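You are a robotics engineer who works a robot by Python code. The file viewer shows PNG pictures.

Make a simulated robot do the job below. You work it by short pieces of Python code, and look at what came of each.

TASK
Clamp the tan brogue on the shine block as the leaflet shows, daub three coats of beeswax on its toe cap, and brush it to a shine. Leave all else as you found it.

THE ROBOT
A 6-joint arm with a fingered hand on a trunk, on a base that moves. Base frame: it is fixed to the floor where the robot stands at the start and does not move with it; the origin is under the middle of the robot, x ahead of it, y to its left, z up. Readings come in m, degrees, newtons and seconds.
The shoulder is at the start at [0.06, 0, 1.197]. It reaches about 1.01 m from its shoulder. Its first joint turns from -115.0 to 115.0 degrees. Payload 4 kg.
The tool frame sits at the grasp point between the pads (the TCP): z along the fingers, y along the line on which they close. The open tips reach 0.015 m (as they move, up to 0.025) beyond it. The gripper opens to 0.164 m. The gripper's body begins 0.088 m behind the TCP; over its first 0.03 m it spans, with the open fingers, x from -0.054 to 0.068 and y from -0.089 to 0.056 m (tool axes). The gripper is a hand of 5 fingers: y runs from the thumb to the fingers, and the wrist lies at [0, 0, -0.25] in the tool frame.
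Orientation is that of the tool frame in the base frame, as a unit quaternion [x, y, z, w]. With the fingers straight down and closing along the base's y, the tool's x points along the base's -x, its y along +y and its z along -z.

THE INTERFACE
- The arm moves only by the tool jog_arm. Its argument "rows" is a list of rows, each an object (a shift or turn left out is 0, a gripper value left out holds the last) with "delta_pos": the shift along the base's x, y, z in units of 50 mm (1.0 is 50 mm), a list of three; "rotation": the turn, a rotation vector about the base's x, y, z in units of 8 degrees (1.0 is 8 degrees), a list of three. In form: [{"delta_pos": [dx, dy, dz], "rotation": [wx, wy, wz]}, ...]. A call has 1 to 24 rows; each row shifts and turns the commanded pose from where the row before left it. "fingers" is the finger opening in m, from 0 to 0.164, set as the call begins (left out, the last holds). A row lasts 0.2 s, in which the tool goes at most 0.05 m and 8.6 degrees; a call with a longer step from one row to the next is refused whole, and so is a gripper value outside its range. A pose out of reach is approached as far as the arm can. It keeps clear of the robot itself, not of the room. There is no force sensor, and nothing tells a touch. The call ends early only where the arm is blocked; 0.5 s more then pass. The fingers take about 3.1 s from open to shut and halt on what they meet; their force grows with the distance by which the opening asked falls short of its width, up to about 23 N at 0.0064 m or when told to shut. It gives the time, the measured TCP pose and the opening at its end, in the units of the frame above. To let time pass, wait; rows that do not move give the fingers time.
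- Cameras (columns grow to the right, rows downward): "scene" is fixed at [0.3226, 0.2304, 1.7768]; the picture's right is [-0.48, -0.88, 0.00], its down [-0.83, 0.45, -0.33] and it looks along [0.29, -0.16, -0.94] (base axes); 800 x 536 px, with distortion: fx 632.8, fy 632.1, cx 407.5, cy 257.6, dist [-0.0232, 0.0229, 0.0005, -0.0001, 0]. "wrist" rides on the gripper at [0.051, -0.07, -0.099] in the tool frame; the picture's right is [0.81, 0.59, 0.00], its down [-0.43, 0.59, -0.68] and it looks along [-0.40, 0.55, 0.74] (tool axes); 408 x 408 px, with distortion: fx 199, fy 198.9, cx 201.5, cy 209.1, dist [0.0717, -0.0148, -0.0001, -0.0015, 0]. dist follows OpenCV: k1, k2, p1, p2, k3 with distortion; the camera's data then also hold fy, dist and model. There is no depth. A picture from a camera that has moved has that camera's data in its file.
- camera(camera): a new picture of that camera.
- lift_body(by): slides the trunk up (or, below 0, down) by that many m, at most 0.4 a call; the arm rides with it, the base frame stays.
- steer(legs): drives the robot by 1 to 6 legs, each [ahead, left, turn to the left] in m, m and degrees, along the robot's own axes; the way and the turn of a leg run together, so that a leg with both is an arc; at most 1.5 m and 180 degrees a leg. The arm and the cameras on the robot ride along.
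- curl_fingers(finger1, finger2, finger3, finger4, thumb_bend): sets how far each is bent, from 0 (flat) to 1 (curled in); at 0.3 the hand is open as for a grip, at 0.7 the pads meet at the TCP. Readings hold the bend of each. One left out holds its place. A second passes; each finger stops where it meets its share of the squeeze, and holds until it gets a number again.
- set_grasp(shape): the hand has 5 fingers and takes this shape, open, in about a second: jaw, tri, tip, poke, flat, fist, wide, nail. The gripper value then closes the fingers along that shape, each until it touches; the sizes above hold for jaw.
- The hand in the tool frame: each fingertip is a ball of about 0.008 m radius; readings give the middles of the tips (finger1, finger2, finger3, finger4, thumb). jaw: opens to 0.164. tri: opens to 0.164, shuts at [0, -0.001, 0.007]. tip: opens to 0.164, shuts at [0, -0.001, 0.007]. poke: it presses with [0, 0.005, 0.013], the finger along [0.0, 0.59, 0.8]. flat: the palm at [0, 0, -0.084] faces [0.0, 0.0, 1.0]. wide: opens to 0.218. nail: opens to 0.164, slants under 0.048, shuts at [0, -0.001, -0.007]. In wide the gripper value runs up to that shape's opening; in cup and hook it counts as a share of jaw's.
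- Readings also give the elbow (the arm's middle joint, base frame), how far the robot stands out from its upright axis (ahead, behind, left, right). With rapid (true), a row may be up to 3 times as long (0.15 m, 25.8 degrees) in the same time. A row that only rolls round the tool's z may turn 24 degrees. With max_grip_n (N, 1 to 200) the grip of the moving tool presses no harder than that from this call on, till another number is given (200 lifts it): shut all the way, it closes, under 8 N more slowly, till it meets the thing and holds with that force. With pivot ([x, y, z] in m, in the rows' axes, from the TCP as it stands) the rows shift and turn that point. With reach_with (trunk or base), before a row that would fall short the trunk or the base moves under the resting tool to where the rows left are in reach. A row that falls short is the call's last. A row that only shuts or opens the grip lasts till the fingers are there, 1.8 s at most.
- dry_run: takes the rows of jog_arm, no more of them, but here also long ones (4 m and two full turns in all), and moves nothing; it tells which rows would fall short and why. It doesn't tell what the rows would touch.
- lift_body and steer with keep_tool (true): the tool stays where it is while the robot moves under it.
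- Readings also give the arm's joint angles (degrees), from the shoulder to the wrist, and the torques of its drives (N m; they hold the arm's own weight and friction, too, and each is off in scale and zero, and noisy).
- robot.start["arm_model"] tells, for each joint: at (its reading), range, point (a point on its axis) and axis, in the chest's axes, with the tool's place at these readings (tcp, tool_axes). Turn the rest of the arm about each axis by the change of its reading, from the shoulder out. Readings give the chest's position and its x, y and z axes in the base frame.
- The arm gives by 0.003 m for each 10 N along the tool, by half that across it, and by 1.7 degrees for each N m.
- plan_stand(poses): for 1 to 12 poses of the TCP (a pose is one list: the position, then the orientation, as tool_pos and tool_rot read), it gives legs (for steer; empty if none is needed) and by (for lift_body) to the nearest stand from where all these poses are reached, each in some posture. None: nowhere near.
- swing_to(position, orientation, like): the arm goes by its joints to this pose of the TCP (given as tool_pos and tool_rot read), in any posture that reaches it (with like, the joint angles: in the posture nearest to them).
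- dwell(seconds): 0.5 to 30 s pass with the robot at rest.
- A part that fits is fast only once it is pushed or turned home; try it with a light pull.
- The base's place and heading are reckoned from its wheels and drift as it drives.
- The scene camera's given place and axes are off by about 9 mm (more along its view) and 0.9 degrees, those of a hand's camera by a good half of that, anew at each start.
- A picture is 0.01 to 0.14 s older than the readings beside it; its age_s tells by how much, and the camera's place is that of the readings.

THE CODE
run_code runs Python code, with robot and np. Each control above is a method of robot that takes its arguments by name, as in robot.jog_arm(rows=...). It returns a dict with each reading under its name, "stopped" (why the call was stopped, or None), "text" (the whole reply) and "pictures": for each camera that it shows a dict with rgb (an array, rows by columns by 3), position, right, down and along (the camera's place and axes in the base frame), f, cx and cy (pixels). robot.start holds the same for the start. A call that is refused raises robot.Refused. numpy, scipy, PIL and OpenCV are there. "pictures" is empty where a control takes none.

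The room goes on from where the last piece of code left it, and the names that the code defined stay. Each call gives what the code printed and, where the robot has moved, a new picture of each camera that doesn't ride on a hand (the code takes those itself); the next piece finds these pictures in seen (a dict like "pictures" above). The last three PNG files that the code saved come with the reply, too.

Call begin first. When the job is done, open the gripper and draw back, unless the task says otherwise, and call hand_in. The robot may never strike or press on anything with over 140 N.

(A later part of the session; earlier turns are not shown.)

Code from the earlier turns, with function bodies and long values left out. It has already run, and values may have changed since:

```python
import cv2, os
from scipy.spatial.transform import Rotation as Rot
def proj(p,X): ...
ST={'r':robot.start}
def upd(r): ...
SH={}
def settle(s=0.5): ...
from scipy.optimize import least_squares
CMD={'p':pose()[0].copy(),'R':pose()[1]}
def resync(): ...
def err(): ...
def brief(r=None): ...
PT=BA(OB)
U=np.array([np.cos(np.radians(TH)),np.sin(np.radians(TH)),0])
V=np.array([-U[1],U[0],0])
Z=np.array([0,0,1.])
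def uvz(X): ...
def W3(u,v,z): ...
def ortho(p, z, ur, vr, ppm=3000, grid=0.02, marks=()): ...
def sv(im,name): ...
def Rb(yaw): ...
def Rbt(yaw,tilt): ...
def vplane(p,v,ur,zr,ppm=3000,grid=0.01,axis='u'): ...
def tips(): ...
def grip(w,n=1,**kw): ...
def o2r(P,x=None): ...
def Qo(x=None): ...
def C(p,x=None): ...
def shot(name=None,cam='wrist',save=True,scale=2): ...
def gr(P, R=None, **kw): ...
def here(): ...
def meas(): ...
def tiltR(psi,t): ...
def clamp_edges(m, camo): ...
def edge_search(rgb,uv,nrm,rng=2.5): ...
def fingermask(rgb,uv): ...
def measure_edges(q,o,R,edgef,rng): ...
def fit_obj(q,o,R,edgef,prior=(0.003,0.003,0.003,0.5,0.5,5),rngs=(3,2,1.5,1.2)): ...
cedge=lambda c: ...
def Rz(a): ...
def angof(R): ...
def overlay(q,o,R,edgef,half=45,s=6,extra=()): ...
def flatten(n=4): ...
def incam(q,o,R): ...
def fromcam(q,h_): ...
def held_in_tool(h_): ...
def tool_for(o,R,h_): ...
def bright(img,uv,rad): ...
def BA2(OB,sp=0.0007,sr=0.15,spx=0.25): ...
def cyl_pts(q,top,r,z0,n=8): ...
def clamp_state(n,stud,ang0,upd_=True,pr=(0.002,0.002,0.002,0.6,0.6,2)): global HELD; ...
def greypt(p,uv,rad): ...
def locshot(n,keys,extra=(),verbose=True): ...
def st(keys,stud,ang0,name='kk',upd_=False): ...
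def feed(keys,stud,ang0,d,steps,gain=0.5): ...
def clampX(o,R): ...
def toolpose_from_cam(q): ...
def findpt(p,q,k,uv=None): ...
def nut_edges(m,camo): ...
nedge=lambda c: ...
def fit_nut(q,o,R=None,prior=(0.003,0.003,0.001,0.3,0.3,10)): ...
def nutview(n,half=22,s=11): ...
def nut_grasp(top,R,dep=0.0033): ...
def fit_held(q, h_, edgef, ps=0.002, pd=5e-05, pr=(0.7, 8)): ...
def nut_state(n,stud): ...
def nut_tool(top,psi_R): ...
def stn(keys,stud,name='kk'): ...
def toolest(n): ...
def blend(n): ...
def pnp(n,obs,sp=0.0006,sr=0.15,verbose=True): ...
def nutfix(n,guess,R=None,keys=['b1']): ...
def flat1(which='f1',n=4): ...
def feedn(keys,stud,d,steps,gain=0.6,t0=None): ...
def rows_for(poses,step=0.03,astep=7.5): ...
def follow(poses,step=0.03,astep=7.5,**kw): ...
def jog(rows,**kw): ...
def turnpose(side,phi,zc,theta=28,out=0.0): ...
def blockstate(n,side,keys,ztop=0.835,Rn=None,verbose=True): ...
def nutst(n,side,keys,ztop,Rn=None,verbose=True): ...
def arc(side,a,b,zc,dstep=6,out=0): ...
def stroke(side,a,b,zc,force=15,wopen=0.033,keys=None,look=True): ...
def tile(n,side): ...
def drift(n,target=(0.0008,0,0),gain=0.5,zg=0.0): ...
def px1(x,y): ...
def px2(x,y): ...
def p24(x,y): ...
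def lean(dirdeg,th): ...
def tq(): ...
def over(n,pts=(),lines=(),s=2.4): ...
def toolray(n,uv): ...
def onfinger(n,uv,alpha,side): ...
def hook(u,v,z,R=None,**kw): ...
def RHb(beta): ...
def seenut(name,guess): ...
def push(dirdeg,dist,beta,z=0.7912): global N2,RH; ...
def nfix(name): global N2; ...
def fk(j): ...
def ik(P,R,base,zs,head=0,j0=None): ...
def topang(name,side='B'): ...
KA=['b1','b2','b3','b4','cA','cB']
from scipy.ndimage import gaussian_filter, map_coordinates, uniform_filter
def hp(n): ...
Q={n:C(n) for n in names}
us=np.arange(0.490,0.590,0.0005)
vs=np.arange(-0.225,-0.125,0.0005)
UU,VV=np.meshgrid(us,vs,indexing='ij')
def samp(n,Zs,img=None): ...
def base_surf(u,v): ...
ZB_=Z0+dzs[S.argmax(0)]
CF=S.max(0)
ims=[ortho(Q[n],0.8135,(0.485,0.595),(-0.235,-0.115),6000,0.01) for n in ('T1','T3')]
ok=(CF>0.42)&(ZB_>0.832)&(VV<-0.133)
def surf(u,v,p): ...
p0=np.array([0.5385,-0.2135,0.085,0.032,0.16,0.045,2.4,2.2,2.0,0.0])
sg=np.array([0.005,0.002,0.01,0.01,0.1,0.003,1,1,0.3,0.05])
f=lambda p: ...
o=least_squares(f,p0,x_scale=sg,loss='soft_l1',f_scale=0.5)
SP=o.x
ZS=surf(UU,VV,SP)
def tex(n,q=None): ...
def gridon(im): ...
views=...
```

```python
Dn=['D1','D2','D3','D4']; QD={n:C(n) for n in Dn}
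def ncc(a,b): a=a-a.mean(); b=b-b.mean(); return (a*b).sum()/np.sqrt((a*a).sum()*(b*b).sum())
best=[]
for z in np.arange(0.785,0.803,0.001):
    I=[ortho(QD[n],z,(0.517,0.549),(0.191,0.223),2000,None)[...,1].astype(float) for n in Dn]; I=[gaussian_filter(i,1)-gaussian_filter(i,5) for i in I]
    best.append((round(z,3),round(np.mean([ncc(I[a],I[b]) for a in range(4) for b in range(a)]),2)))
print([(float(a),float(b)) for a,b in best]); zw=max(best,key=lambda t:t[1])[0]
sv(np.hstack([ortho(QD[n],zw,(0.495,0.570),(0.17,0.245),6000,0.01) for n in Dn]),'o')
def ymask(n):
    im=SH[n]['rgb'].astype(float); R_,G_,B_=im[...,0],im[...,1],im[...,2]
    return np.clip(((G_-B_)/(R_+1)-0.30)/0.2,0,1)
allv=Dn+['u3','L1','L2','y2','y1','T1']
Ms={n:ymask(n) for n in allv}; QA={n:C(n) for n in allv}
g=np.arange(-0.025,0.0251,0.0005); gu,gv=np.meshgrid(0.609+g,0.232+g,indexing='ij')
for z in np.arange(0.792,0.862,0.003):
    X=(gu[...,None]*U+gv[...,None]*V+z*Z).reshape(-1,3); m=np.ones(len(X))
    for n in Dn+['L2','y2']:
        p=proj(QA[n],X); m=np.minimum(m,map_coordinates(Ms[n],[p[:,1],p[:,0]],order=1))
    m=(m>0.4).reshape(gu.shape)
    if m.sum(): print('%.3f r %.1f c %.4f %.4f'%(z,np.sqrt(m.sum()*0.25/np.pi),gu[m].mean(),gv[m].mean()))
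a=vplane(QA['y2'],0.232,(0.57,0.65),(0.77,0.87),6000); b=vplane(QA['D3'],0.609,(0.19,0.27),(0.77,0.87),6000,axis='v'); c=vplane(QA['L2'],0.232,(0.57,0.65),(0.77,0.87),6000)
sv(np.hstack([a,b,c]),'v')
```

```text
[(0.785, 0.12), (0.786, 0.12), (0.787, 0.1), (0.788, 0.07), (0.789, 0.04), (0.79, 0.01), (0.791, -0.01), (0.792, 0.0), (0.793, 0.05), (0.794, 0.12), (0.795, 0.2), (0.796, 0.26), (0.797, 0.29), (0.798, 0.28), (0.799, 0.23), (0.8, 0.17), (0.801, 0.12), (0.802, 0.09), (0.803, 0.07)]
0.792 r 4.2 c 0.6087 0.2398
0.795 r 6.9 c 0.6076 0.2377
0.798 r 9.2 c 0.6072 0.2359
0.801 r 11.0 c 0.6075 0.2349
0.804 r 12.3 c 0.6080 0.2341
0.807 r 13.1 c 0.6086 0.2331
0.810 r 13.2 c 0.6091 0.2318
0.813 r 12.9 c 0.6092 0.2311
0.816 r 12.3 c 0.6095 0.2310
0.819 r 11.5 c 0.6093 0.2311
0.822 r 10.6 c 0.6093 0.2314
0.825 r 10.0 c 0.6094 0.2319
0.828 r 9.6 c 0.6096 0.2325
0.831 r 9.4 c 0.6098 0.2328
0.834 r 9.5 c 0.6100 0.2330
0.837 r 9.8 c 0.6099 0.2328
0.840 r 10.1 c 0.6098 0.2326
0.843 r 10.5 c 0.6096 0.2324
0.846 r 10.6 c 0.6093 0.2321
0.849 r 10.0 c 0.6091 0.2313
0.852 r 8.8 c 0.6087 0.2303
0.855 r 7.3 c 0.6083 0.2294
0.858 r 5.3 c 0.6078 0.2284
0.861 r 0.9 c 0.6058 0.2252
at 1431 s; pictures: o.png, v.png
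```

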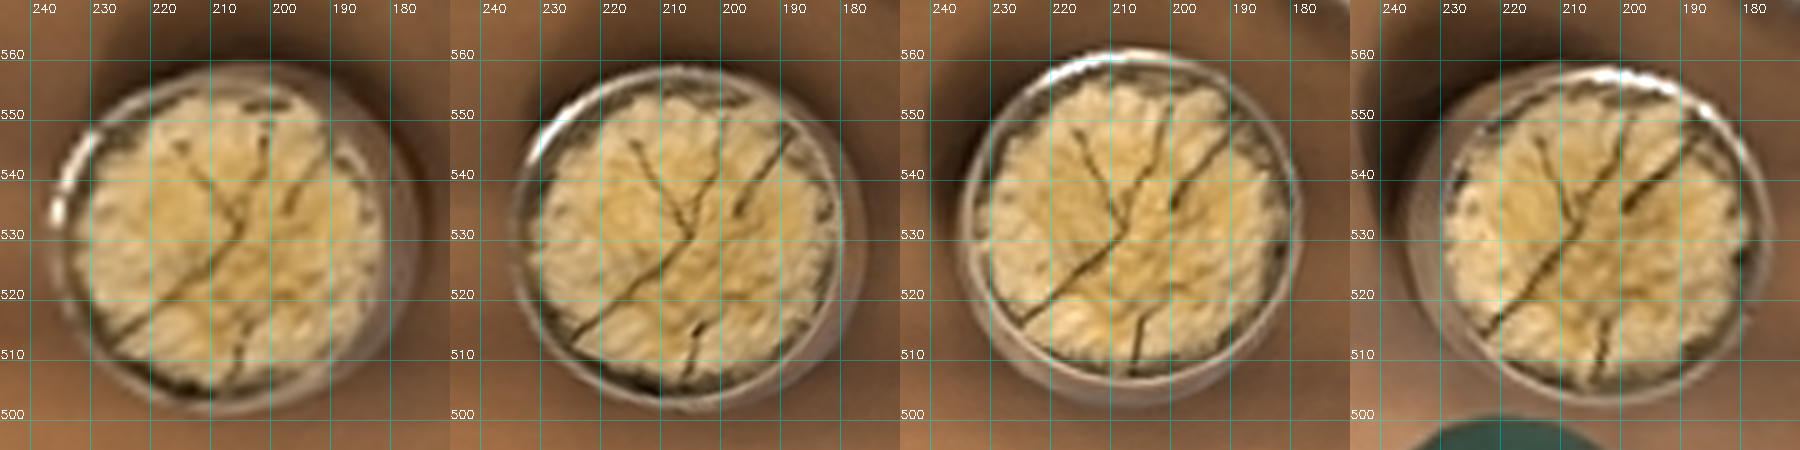

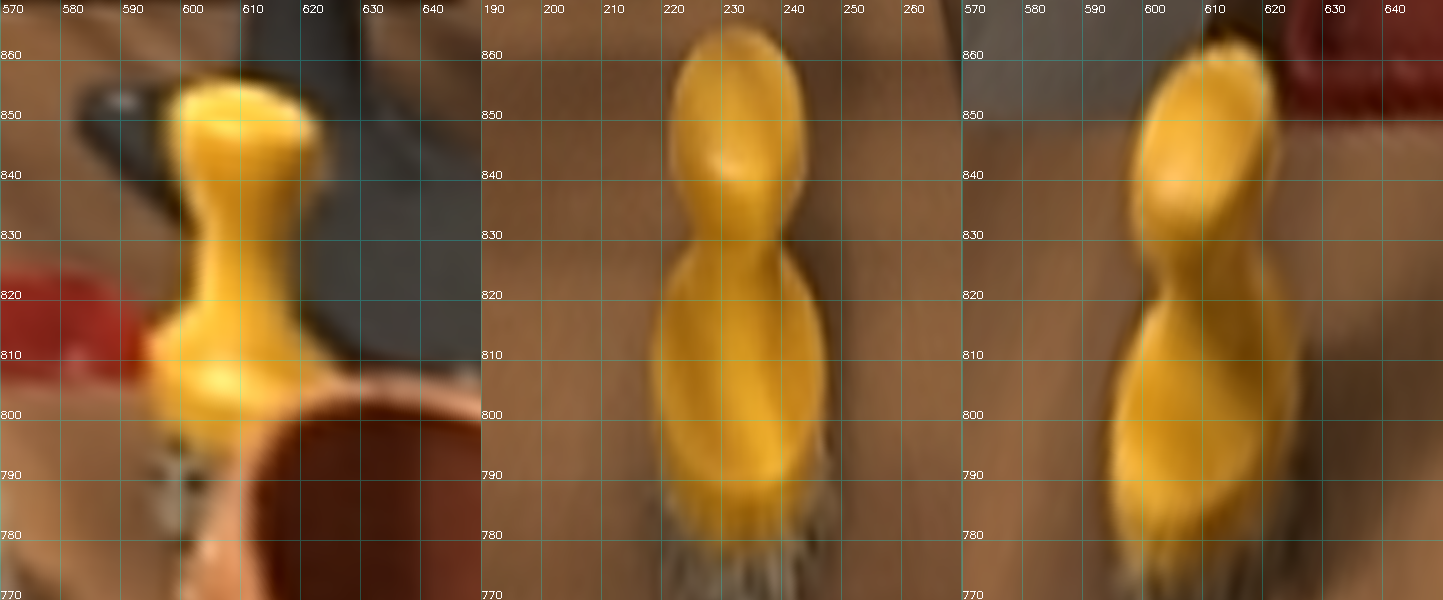

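```python
TIN=W3(0.531,0.2065,0.7965); DB=W3(0.6094,0.2318,0.8065)
gr(W3(0.59,0.22,0.94),Rb(-60)); RD0=Rb(0); gr(DB+W3(0,0,0.11),RD0)
upd(robot.set_grasp(shape='jaw')); grip(0.054,max_grip_n=18); settle(); print(ST['r']['bend'],tips().round(4).tolist())
gr(DB+W3(0,0,0.07),RD0,step=0.02); shot('D5',save=False); print(err(),tq())
def ring(c,r,n=24): return [c+W3(r*np.cos(a),r*np.sin(a),0) for a in np.linspace(0,2*np.pi,n+1)]
def zoom(n,pts=(),lines=(),box=(140,100,270,260),s=6):
    im=over(n,pts,lines,s=s); return im[box[1]*s:box[3]*s,box[0]*s:box[2]*s]
a=zoom('D5',lines=[ring(DB+[0,0,0.003],0.0148),ring(DB+[0,0,0.0395],0.0115)])
gr(DB+W3(0,0,0.04),RD0,step=0.012); shot('D6',save=False); print(err(),tq())
sv(np.hstack([a,zoom('D6',lines=[ring(DB+[0,0,0.003],0.0148),ring(DB+[0,0,0.0395],0.0115)])]),'w')
```

```text
[0.57, 0.57, 0.57, 0.57, 0.56] [[0.0331, -0.0102, 0.0066], [0.021, 0.0281, 0.0063], [-0.0214, 0.028, 0.0058], [-0.0329, -0.0108, 0.0071], [0.0005, -0.0351, 0.0061]]
(array([-1.0394,  1.3855,  0.5   ]), array([ 0.0546,  0.2504, -0.0523])) [-0.42, -15.63, -7.02, -0.15]
(array([0.0606, 0.5855, 2.1   ]), array([ 0.0546,  0.2504, -0.0523])) [-0.49, -15.87, -6.8, -0.13]
at 1443 s; pictures: scene, w.png
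```

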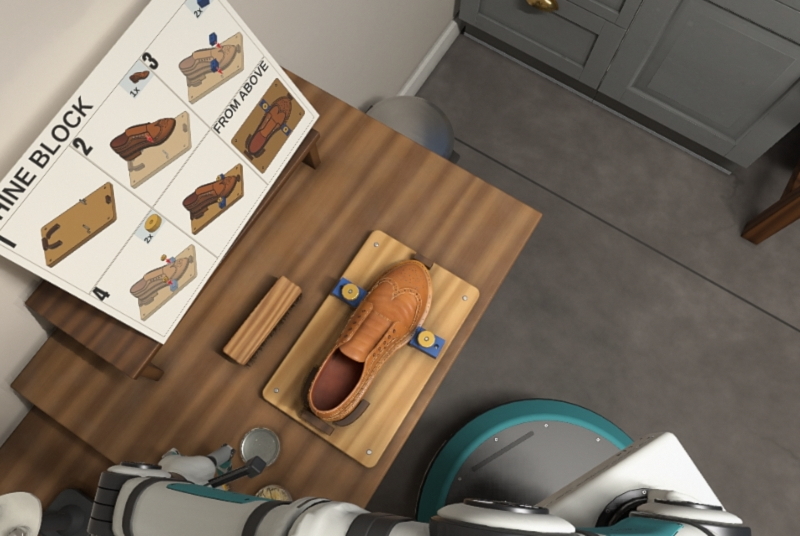

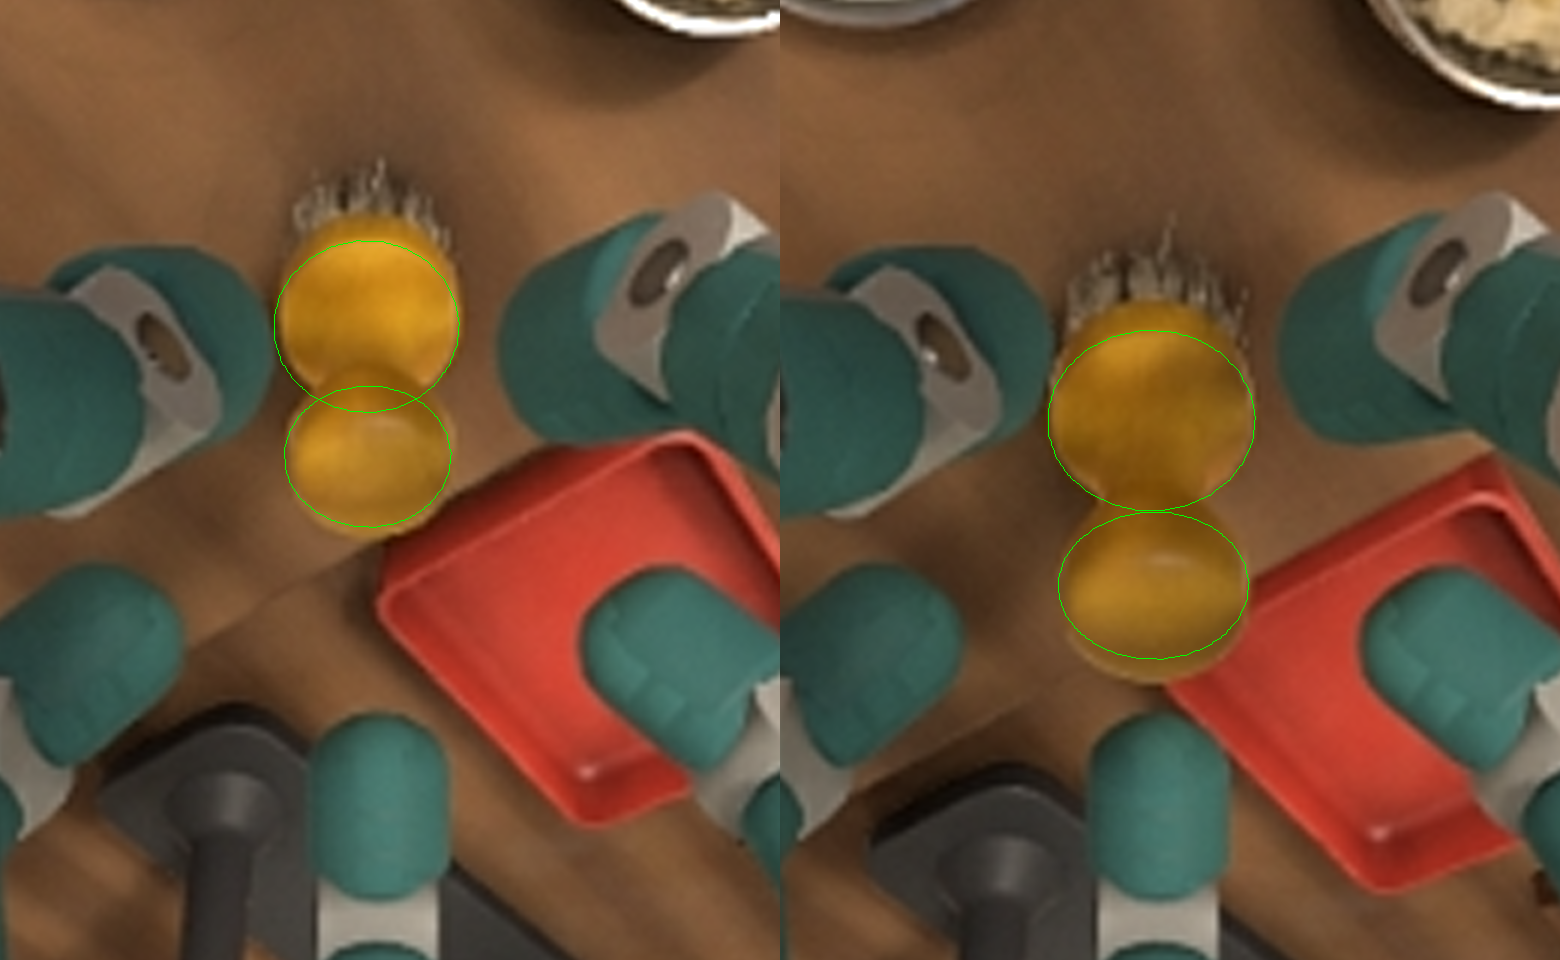

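```python
PD=DB+W3(-0.0003,0,0.0050)
gr(PD+W3(0,0,0.012),RD0,step=0.01); gr(PD,RD0,step=0.005); print(tq(),err()[0]); shot('D7',save=False)
grip(0.018,max_grip_n=18); settle(); print(ST['r']['width'],ST['r']['bend'],tips().round(4).tolist(),tq()); shot('D8',save=False)
gr(PD+W3(0,0,0.02),RD0,step=0.006); print(ST['r']['width'],ST['r']['bend'],tips().round(4).tolist(),tq()); shot('D9',save=False)
bx=(150,140,255,290)
sv(np.hstack([zoom('D7',lines=[ring(DB+[0,0,0.003],0.0148),ring(DB+[0,0,0.0395],0.0115)],box=bx),zoom('D8',lines=[ring(DB+[0,0,0.003],0.0148),ring(DB+[0,0,0.0395],0.0115)],box=bx),zoom('D9',lines=[ring(DB+[0,0,0.023],0.0148),ring(DB+[0,0,0.0595],0.0115)],box=bx)]),'w')
```

```text
[-0.4, -16.21, -6.32, -0.08] [0.1242 1.5289 0.3   ]
0.0253 [0.65, 0.64, 0.65, 0.65, 0.64] [[0.0182, -0.0054, 0.0058], [0.0123, 0.0162, 0.006], [-0.0125, 0.0167, 0.0068], [-0.0187, -0.0065, 0.0059], [0.0004, -0.0182, 0.0052]] [-0.2, -16.41, -6.73, -0.13]
0.0253 [0.65, 0.64, 0.65, 0.65, 0.64] [[0.0182, -0.0054, 0.0058], [0.0123, 0.0162, 0.006], [-0.0125, 0.0167, 0.0068], [-0.0187, -0.0065, 0.0059], [0.0004, -0.0182, 0.0052]] [-0.49, -16.06, -6.71, -0.11]
at 1450 s; pictures: scene, w.png
```

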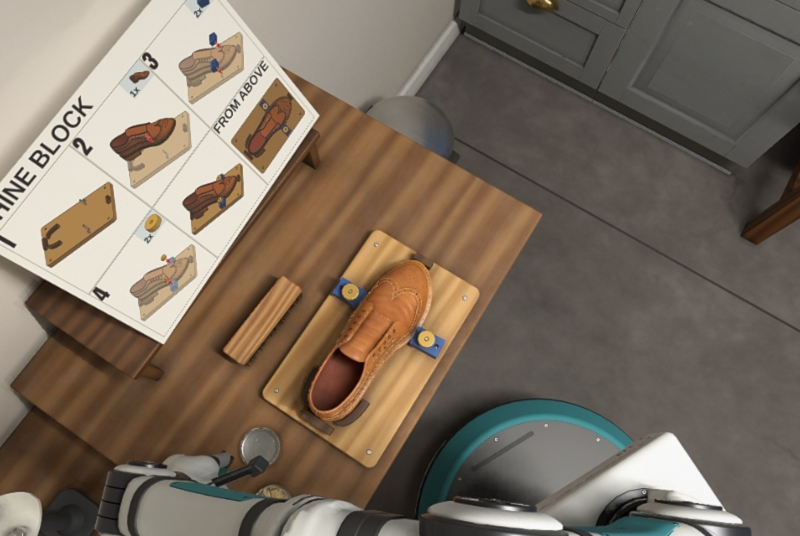

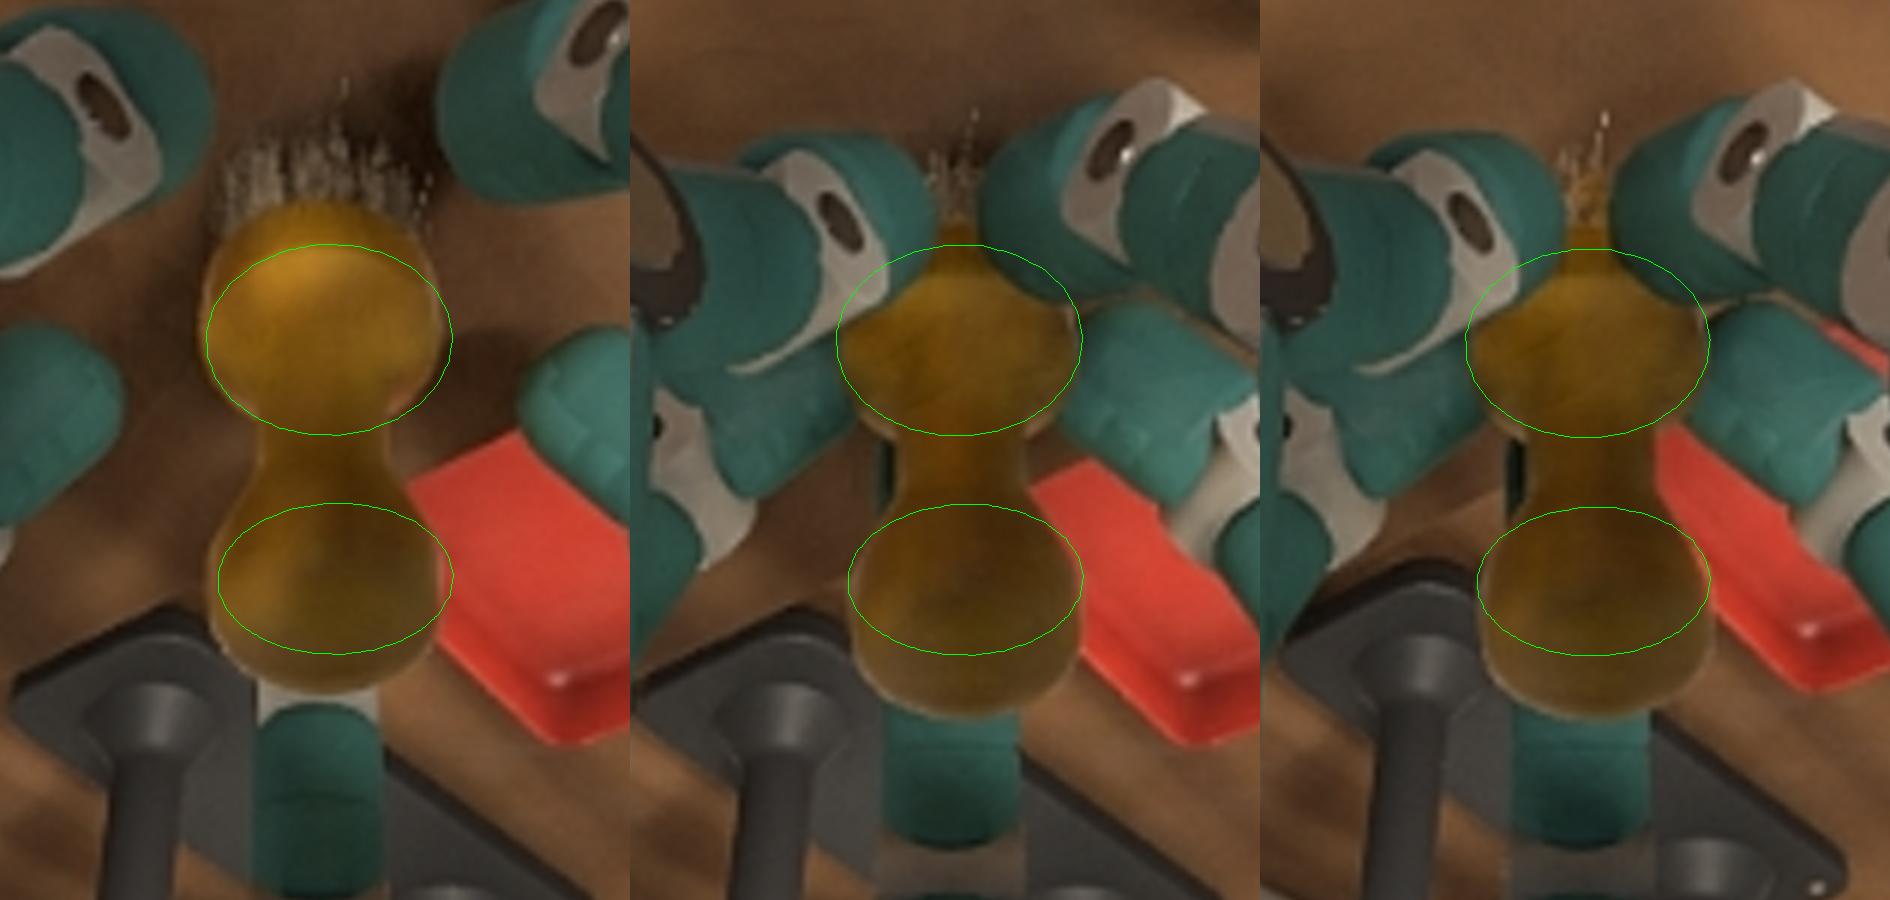

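```python
def jac(off=(0,0,0)):
    j=np.array(ST['r']['joint angles'],float); H=Qo()*Rz(ST['r']['robot x, y, heading'][2]); J=[]
    def pt(j): p,R=fk(j); return H.apply(p+R.apply(off))
    for i in (0,1,3,4,5):
        d=np.zeros(7); d[i]=0.01; J.append((pt(j+d)-pt(j-d))/np.radians(0.02))
    return np.array(J)
def tau(): return np.array(ST['r']['joint torques'])[[0,1,3,4,5]]
SGT=np.array([0.15,0.25,0.2,0.05,0.04])
def force(t0,off):
    J=jac(off); F=np.linalg.lstsq(J/SGT[:,None],-(tau()-t0)/SGT,rcond=None)[0]; return uvz(F)
FACE=np.array([0,0,0.032])
gr(PD+W3(0,0,0.008),RD0,step=0.006); ts=[]
for dz in (0.006,0.004): gr(PD+W3(0,0,dz),RD0,step=0.006); ts.append(tau())
t0=np.mean(ts,0)
for dz in (3,2,1,0,-1,-2,-3,-4,-5):
    gr(PD+W3(0,0,dz/1000),RD0,step=0.006); F=force(t0,FACE); print(dz,F.round(1),(tau()-t0).round(2),err()[0].round(1))
    if F[2]>8: break
shot('D10',save=False)
gr(PD+W3(0,0,0.02),RD0,step=0.006); print(force(t0,FACE).round(1)); shot('D11',save=False)
sv(np.hstack([zoom(n,box=bx) for n in ('D9','D10','D11')]),'w')
```

```text
3 [-0.3  0.1 -0.2] [ 0.12 -0.15 -0.18 -0.04 -0.05] [0.7 0.7 0.5]
2 [-0.2  0.1  0.1] [ 0.24  0.02 -0.03  0.02 -0.05] [0.7 0.7 1.5]
1 [-0.4  0.   0.2] [ 0.21 -0.02 -0.02 -0.   -0.1 ] [0.9 1.1 0.8]
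0 [-0.2 -0.   0.1] [-0.12 -0.07 -0.05 -0.06 -0.07] [ 0.3  0.6 -0.5]
-1 [-0.1 -0.5  0.9] [-0.16  0.55  0.04  0.11 -0.07] [-0.3  0.8  0. ]
-2 [-0.4 -0.1  3. ] [-0.03  1.56  0.83 -0.03 -0.11] [-0.2  0.8  0.9]
-3 [-1.6 -0.6  4.8] [ 0.18  2.34  0.62 -0.01 -0.49] [1.2 0.7 1.4]
-4 [-1.4 -0.6  6.6] [-0.08  3.01  1.77 -0.04 -0.45] [1.1 0.6 2.3]
-5 [-1.4 -0.7  8.5] [-0.04  4.03  2.48  0.02 -0.46] [1.1 0.7 3.2]
[-0.2  0.   0.7]
at 1464 s; pictures: scene, w.png
```

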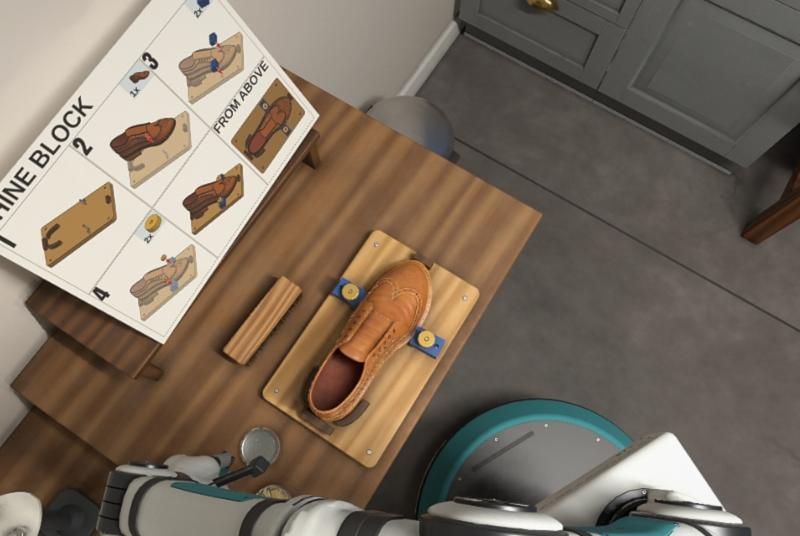

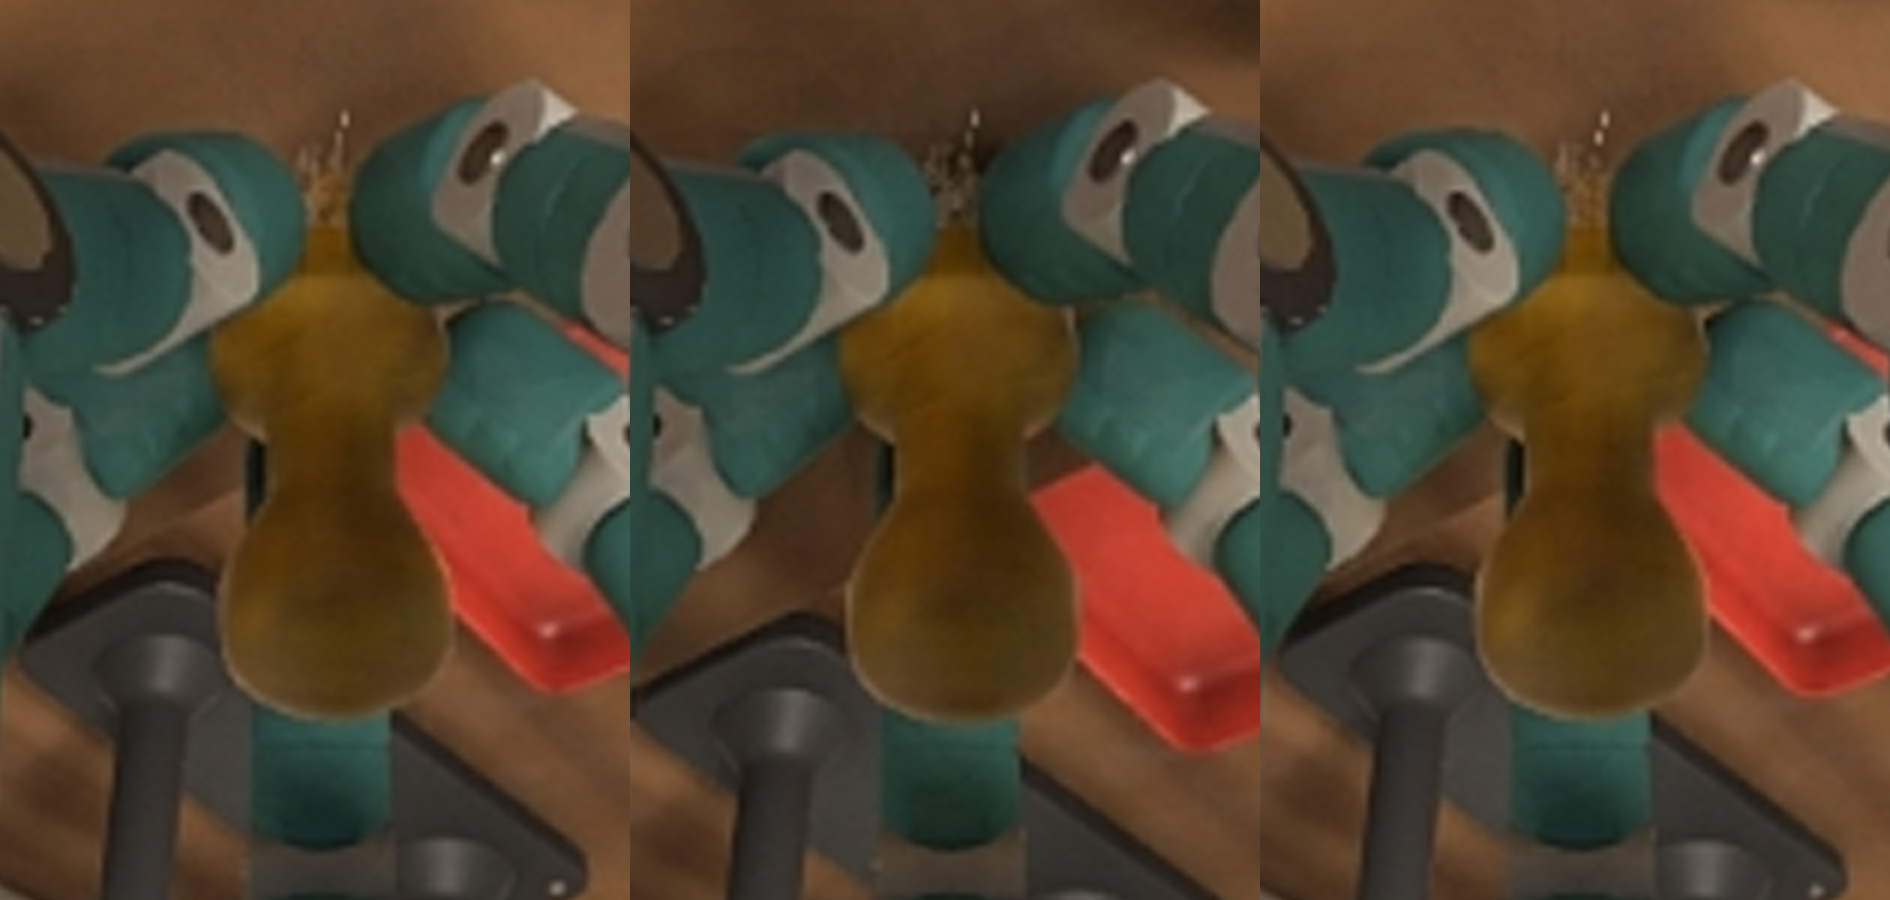

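```python
FACE=np.array([0,0,0.0315])
def snorm(u,v,h=0.004):
    du=(surf(u+h,v,SP)-surf(u-h,v,SP))/(2*h); dv=(surf(u,v+h,SP)-surf(u,v-h,SP))/(2*h); return np.array([-du,-dv])
gs=np.arange(-0.03,0.0301,0.0007); GU,GV=np.meshgrid(gs,gs,indexing='ij')
PSI=-15
def dpose(u,v,off=0.0,lim=(24,24,35),rad=0.012,psi=None):
    g=snorm(u,v); tu=np.clip(np.degrees(np.arctan(g[0])),-lim[0],lim[1]); tv=np.clip(np.degrees(np.arctan(g[1])),-lim[2],5)
    n=W3(np.tan(np.radians(tu)),np.tan(np.radians(tv)),1); n/=np.linalg.norm(n)
    ax=np.cross(Z,n); s=np.linalg.norm(ax); R=Rot.from_rotvec(ax/max(s,1e-9)*np.arcsin(s))*Rb(PSI if psi is None else psi)
    c=W3(u,v,float(surf(u,v,SP))); X=((u+GU)[...,None]*U+(v+GV)[...,None]*V+surf(u+GU,v+GV,SP)[...,None]*Z).reshape(-1,3)-c
    hgt=X@n; m=np.linalg.norm(X-hgt[:,None]*n,axis=1)<rad
    return c+n*(hgt[m].max()+off)-R.apply(FACE),R,n
gr(PD+W3(0,0,0.16),RD0); gr(W3(0.58,0.05,0.975),Rb(PSI)); gr(W3(0.54,-0.18,0.96),Rb(PSI))
P,R,n=dpose(0.539,-0.185,0.02); gr(P,R,step=0.02); brief(); shot('E1',save=False); q=locshot('E1',['b1','b2','cB'])
print((uvz(toolpose_from_cam(q)[0]-o2r(SH['E1']['cmd'][0]))*1000).round(1))
sv(over('E1',[PT[k] for k in ['b1','b2','cB']]),'w')
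base=uvz(o2r(np.r_[ST['r']['robot x, y, heading'][:2],0]))[:2]; zs=ST['r']['chest position'][2]
for u,v in [(0.51,-0.17),(0.515,-0.19),(0.525,-0.203),(0.54,-0.208),(0.555,-0.203),(0.565,-0.19),(0.57,-0.17)]:
    P,R,n=dpose(u,v); print(u,v,np.degrees(np.arctan(uvz(n)[:2]/n[2])).round(0),np.round(ik(P,R,base,zs,0.6,ST['r']['joint angles'])[0]))
```

```text
t 1471.9 pos [0.5711 0.0831 0.8931] yaw 13.3 err [2.4 0.4 0.9] [-0.1 -0.1  0.2] w 0.0252 j [-0.3, 22.9, 0.0, 106.7, 14.3, 58.1, -111.1] 
 lost b1
 pnp [-0.  -0.9  0.3] [0.01 0.08 0.05] res [0.29 0.42]
[ 1.5 -1.3  1.7]
0.51 -0.17 [-24. -13.] [   6.   11.    0.  133.   48.   32. -150.]
0.515 -0.19 [-24. -33.] [  16.   25.    0.  119.   48.   55. -154.]
0.525 -0.203 [-24. -35.] [  17.   29.    0.  115.   47.   58. -153.]
0.54 -0.208 [  5. -35.] [   9.   40.    0.   91.   25.   76. -124.]
0.555 -0.203 [ 24. -35.] [   3.   52.    0.   73.   17.   92. -111.]
0.565 -0.19 [ 24. -35.] [   2.   52.    0.   72.   17.   92. -110.]
0.57 -0.17 [ 24. -13.] [ -8.  44.   0.  80.   4.  82. -96.]
at 1472 s; pictures: scene, w.png
```

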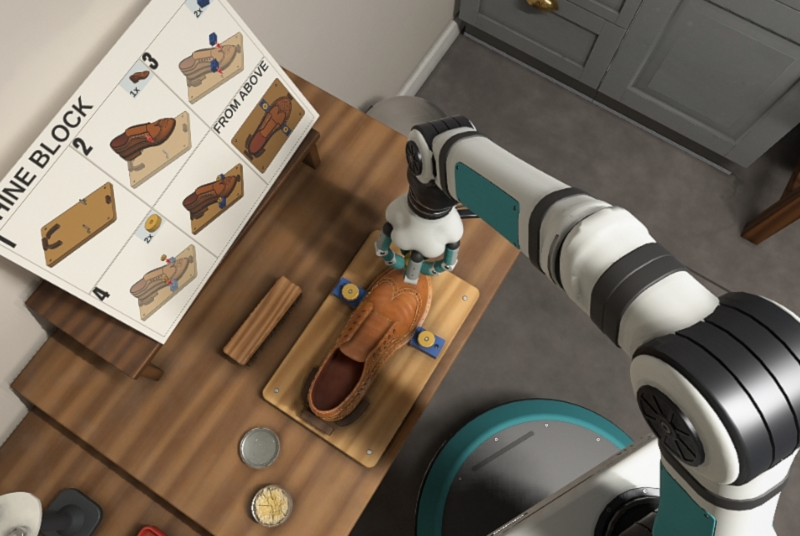

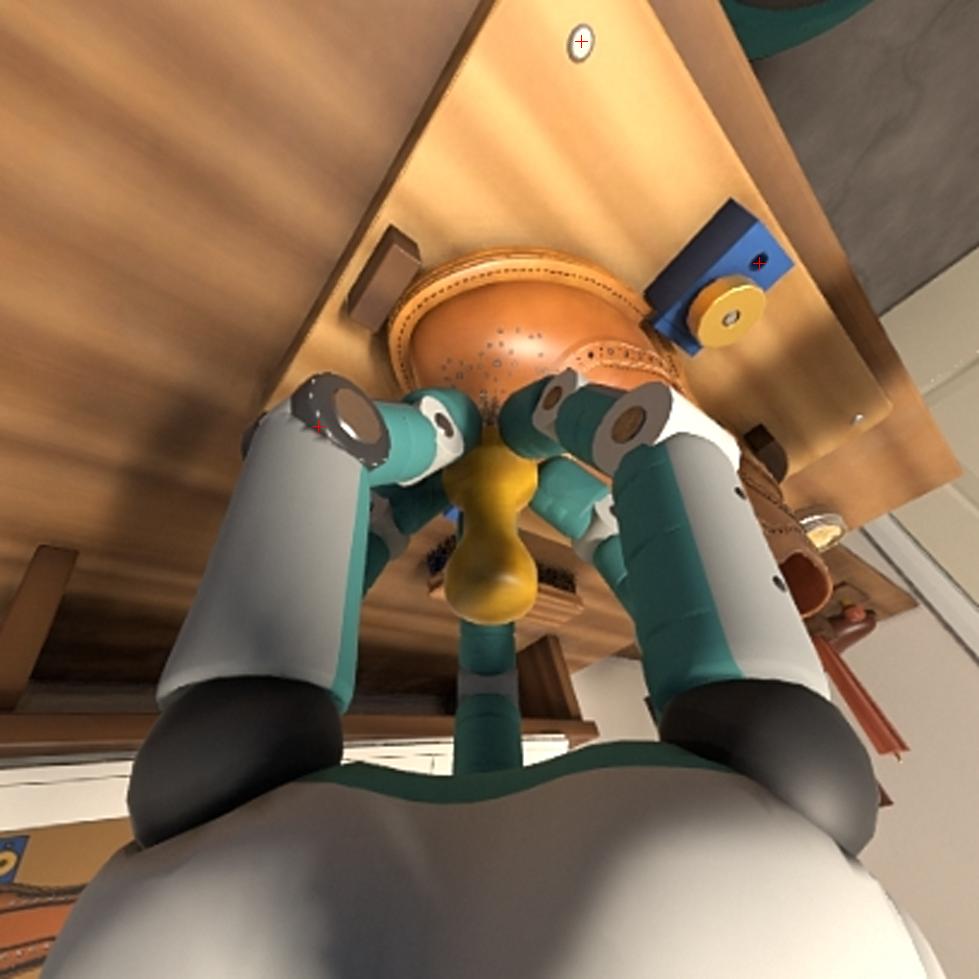

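```python
PSI=-35
def dpose(u,v,off=0.0,lim=32,rad=0.012,psi=None):
    g=snorm(u,v); m=np.linalg.norm(g); t=np.degrees(np.arctan(m)); t=lim*np.tanh((t/lim)**2)**0.5 if t>1e-6 else 0
    d=g/max(m,1e-9); n=W3(d[0]*np.sin(np.radians(t)),d[1]*np.sin(np.radians(t)),np.cos(np.radians(t)))
    ax=np.cross(Z,n); s=np.linalg.norm(ax); R=Rot.from_rotvec(ax/max(s,1e-9)*np.arcsin(s))*Rb(PSI if psi is None else psi)
    c=W3(u,v,float(surf(u,v,SP))); X=((u+GU)[...,None]*U+(v+GV)[...,None]*V+surf(u+GU,v+GV,SP)[...,None]*Z).reshape(-1,3)-c
    hgt=X@n; m=np.linalg.norm(X-hgt[:,None]*n,axis=1)<rad
    return c+n*(hgt[m].max()+off)-R.apply(FACE),R,n
for zs in (1.12,1.17,1.22):
    print(zs)
    for u,v in [(0.509,-0.168),(0.515,-0.19),(0.525,-0.203),(0.54,-0.207),(0.555,-0.2),(0.563,-0.188),(0.569,-0.168),(0.54,-0.168),(0.525,-0.168)]:
        P,R,n=dpose(u,v); print('  ',u,v,np.degrees(np.arctan(uvz(n)[:2]/n[2])).round(0),np.round(ik(P,R,base,zs,0.6,ST['r']['joint angles'])[0]))
```

```text
1.12
   0.509 -0.168 [-25. -10.] [   5.   19.    0.  136.   69.   23. -152.]
   0.515 -0.19 [-24. -22.] [  13.   27.    0.  126.   57.   38. -145.]
   0.525 -0.203 [-18. -28.] [  13.   33.    0.  115.   45.   48. -132.]
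   0.54 -0.207 [  3. -31.] [   8.   44.    0.   95.   26.   66. -106.]
   0.555 -0.2 [ 21. -26.] [  0.  52.   0.  79.  12.  79. -89.]
   0.563 -0.188 [ 25. -21.] [ -4.  53.   0.  76.   8.  81. -82.]
   0.569 -0.168 [28. -9.] [-11.  51.   0.  78.  -0.  79. -72.]
   0.54 -0.168 [  1. -10.] [ -4.  30.   0. 111.  12.  46. -88.]
   0.525 -0.168 [ -9. -10.] [  -1.   24.    0.  121.   24.   34. -102.]
1.17
   0.509 -0.168 [-25. -10.] [   5.   28.    0.  135.   87.   21. -171.]
   0.515 -0.19 [-24. -22.] [  13.   35.    0.  124.   65.   35. -154.]
   0.525 -0.203 [-18. -28.] [  13.   40.    0.  113.   49.   44. -137.]
   0.54 -0.207 [  3. -31.] [   8.   49.    0.   93.   27.   62. -109.]
   0.555 -0.2 [ 21. -26.] [  0.  57.   0.  78.  13.  75. -90.]
   0.563 -0.188 [ 25. -21.] [ -4.  58.   0.  75.   8.  77. -83.]
   0.569 -0.168 [28. -9.] [-11.  56.   0.  77.  -0.  76. -72.]
   0.54 -0.168 [  1. -10.] [ -4.  36.   0. 110.  14.  40. -90.]
   0.525 -0.168 [ -9. -10.] [  -1.   31.    0.  121.   28.   29. -107.]
1.22
   0.509 -0.168 [-25. -10.] [   5.   37.    0.  132.  103.   22. -189.]
   0.515 -0.19 [-24. -22.] [  13.   43.    0.  122.   72.   33. -163.]
   0.525 -0.203 [-18. -28.] [  13.   47.    0.  111.   53.   41. -143.]
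   0.54 -0.207 [  3. -31.] [   8.   56.    0.   91.   28.   58. -111.]
   0.555 -0.2 [ 21. -26.] [  0.  63.   0.  75.  13.  72. -90.]
   0.563 -0.188 [ 25. -21.] [ -4.  64.   0.  72.   8.  74. -83.]
   0.569 -0.168 [28. -9.] [-11.  62.   0.  74.  -0.  72. -72.]
   0.54 -0.168 [  1. -10.] [ -4.  42.   0. 109.  15.  35. -92.]
   0.525 -0.168 [ -9. -10.] [  -1.   38.    0.  119.   34.   24. -114.]
at 1472 s; pictures: none, as the robot has not moved
```

```python
PSI=-45
P,R,n=dpose(0.539,-0.185,0.03); gr(P,R)
upd(robot.lift_body(by=0.09,keep_tool=True)); settle(); resync()
def fixdrift(name='dd',keys=['b1','b2','cB','b3'],gain=1.0):
    shot(name,save=False); q=locshot(name,keys,verbose=False); d=toolpose_from_cam(q)[0]-o2r(SH[name]['cmd'][0]); CMD['p']=CMD['p']+gain*d; return (uvz(d)*1000).round(1)
gr(P,R); print(fixdrift()); gr(P+[0,0,-0.003],R); print(fixdrift(gain=0.5))
PROBE=[]
def probe(u,v,start=0.008,thr=2.5):
    P,R,n=dpose(u,v); gr(P+n*(start+0.004),R,step=0.008,astep=5); t1=tau(); gr(P+n*start,R,step=0.004); t0=(t1+tau())/2; off=start; Fs=[]
    while off>-0.006:
        off-=0.0015; gr(P+n*off,R,step=0.004); F=force(t0,FACE); Fn=F@uvz(n); Fs.append(round(float(Fn),1))
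        if Fn>thr: break
    c=off+Fn/1900; PROBE.append((u,v,c)); print('%.3f %.3f contact %.1f'%(u,v,c*1000),Fs,'F',F.round(1),'n',uvz(n).round(2))
    gr(P+n*(max(c,0)+0.008),R,step=0.006)
for u,v in [(0.539,-0.185),(0.539,-0.168),(0.524,-0.168),(0.511,-0.170)]: probe(u,v,0.010)
print(fixdrift(gain=0.5))
```

```text
[-0.2  0.   0.3]
[-0.8 -0.5  0.3]
0.539 -0.185 contact 1.0 [0.3, 0.4, 0.3, 0.8, 0.7, 0.4, 2.8] F [ 0.  -0.4  2.8] n [ 0.01 -0.24  0.97]
0.539 -0.168 contact 0.9 [-0.2, 0.1, -0.4, 0.5, -0.2, -0.1, 2.7] F [-0.1 -0.7  2.6] n [ 0.01 -0.18  0.98]
0.524 -0.168 contact 1.7 [0.5, 0.3, -0.1, 0.1, 0.6, 0.5, 4.2] F [-1.1  0.1  4.1] n [-0.16 -0.18  0.97]
0.511 -0.170 contact -0.0 [-0.6, -0.0, -1.2, -1.1, -1.4, -0.9, 0.9, 3.8] F [-1.7 -0.   3.4] n [-0.39 -0.19  0.9 ]
[-1.  -1.  -1.2]
at 1530 s; pictures: scene
```

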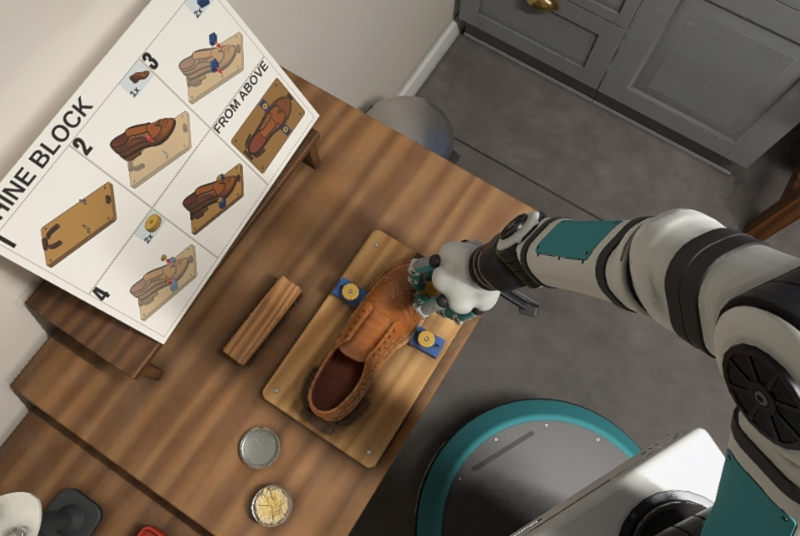

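```python
for u,v in [(0.516,-0.188),(0.526,-0.201),(0.540,-0.206),(0.554,-0.200),(0.562,-0.187),(0.567,-0.168),(0.554,-0.168),(0.552,-0.186),(0.540,-0.196)]: probe(u,v,0.006)
P,R,n=dpose(0.539,-0.185,0.03); gr(P,R,step=0.01,astep=5); print(fixdrift(gain=0.7))
sv(zoom('dd',box=bx),'w')
```

```text
0.516 -0.188 contact 0.7 [0.2, -0.7, 0.3, 1.2, 4.1] F [-1.1 -1.1  3.9] n [-0.37 -0.33  0.86]
0.526 -0.201 contact 1.9 [-0.3, -0.4, -0.4, 1.6, 6.5] F [-1.2 -3.9  5.2] n [-0.28 -0.44  0.85]
0.540 -0.206 contact -0.3 [-0.2, -0.6, 0.1, 0.1, 1.6, 5.2] F [ 0.1 -2.7  4.4] n [ 0.04 -0.51  0.86]
0.554 -0.200 contact 1.6 [0.1, 0.3, 0.0, 3.1] F [ 2.1 -1.4  2.2] n [ 0.32 -0.42  0.85]
0.562 -0.187 contact 0.7 [-0.1, 0.5, 1.5, 1.7, 4.2] F [ 1.7 -0.6  3.8] n [ 0.4  -0.31  0.86]
0.567 -0.168 contact 1.6 [0.1, 0.1, 1.1, 3.0] F [ 1.8 -0.5  2.4] n [ 0.43 -0.14  0.89]
0.554 -0.168 contact 2.1 [0.2, 0.2, 0.5, 4.0] F [ 0.2 -1.1  4. ] n [ 0.21 -0.17  0.96]
0.552 -0.186 contact 1.0 [0.1, 1.0, 1.5, 1.3, 4.8] F [ 1.1 -1.1  4.5] n [ 0.23 -0.27  0.93]
0.540 -0.196 contact 0.8 [0.4, -0.1, 0.0, 0.1, 2.5, 7.1] F [-0.2 -3.   6.5] n [ 0.03 -0.36  0.93]
[2.4 1.7 1.1]
at 1615 s; pictures: scene, w.png
```

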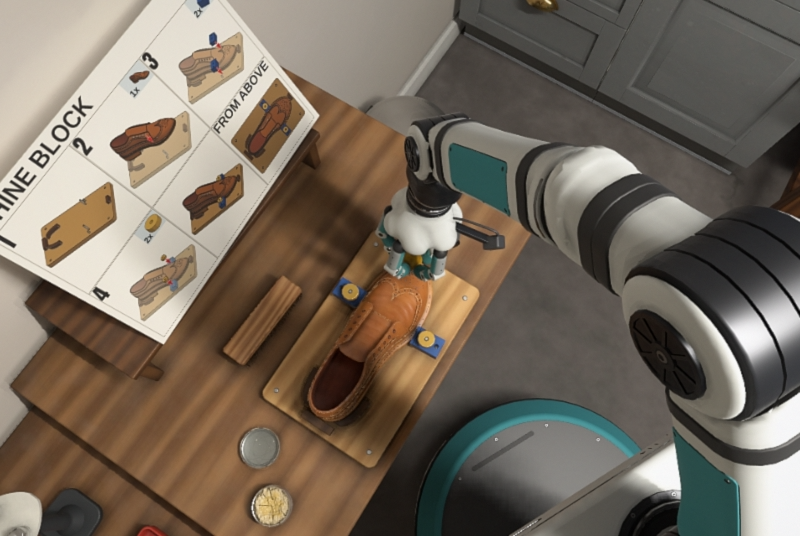

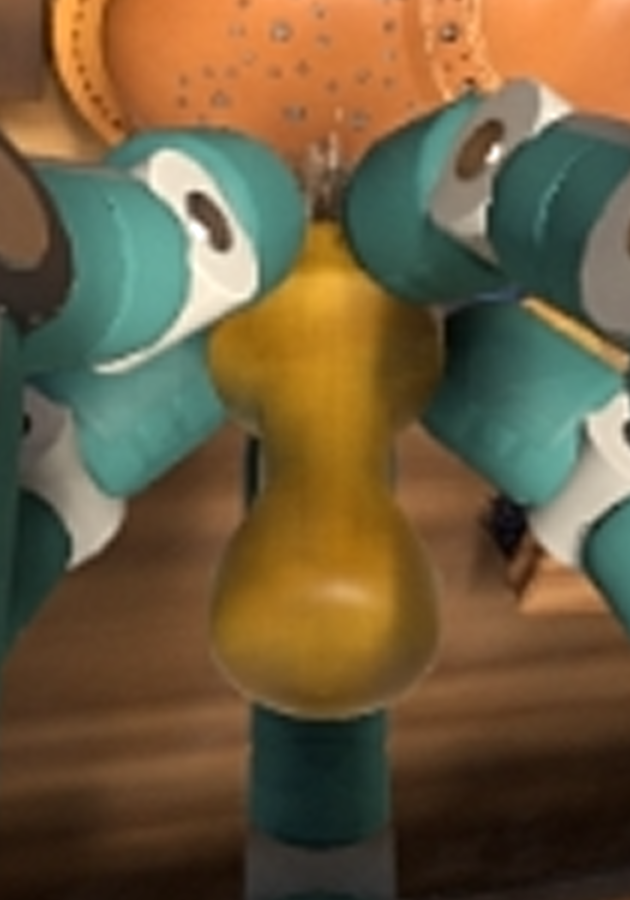

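```python
def looktoe(tag):
    out=[]
    for k,(P,R) in enumerate([(W3(0.545,-0.14,0.965),Rb(0)),(W3(0.54,-0.12,0.975),Rb(36))]):
        gr(P,R,step=0.03); n='%s_%d'%(tag,k); shot(n,save=False); Q[n]=locshot(n,['b1','b2','cB'],verbose=False); out.append(n)
    return out
P,R=here(); gr(P+W3(0,0,0.05),R)
ns=looktoe('W0')
gr(W3(0.54,0.05,0.98),Rb(0)); PTIN=TIN+[0,0,FACE[2]]
gr(PTIN+W3(0,0,0.13),RD0); gr(PTIN+W3(0,0,0.03),RD0,step=0.025); shot('sW0','scene',save=False); shot('F1',save=False); print(err(),tq())
sv(np.hstack([gridon(tex(n)) for n in ns]),'tx'); sv(zoom('F1',lines=[ring(TIN+[0,0,0.003],0.0275)],box=(120,90,290,260)),'w')
```

```text
(array([-4.1558, -3.4297, -0.7   ]), array([ 0.0828,  0.1393, -0.0523])) [-0.43, -14.1, -4.7, -0.14]
at 1627 s; pictures: scene, tx.png, w.png
```

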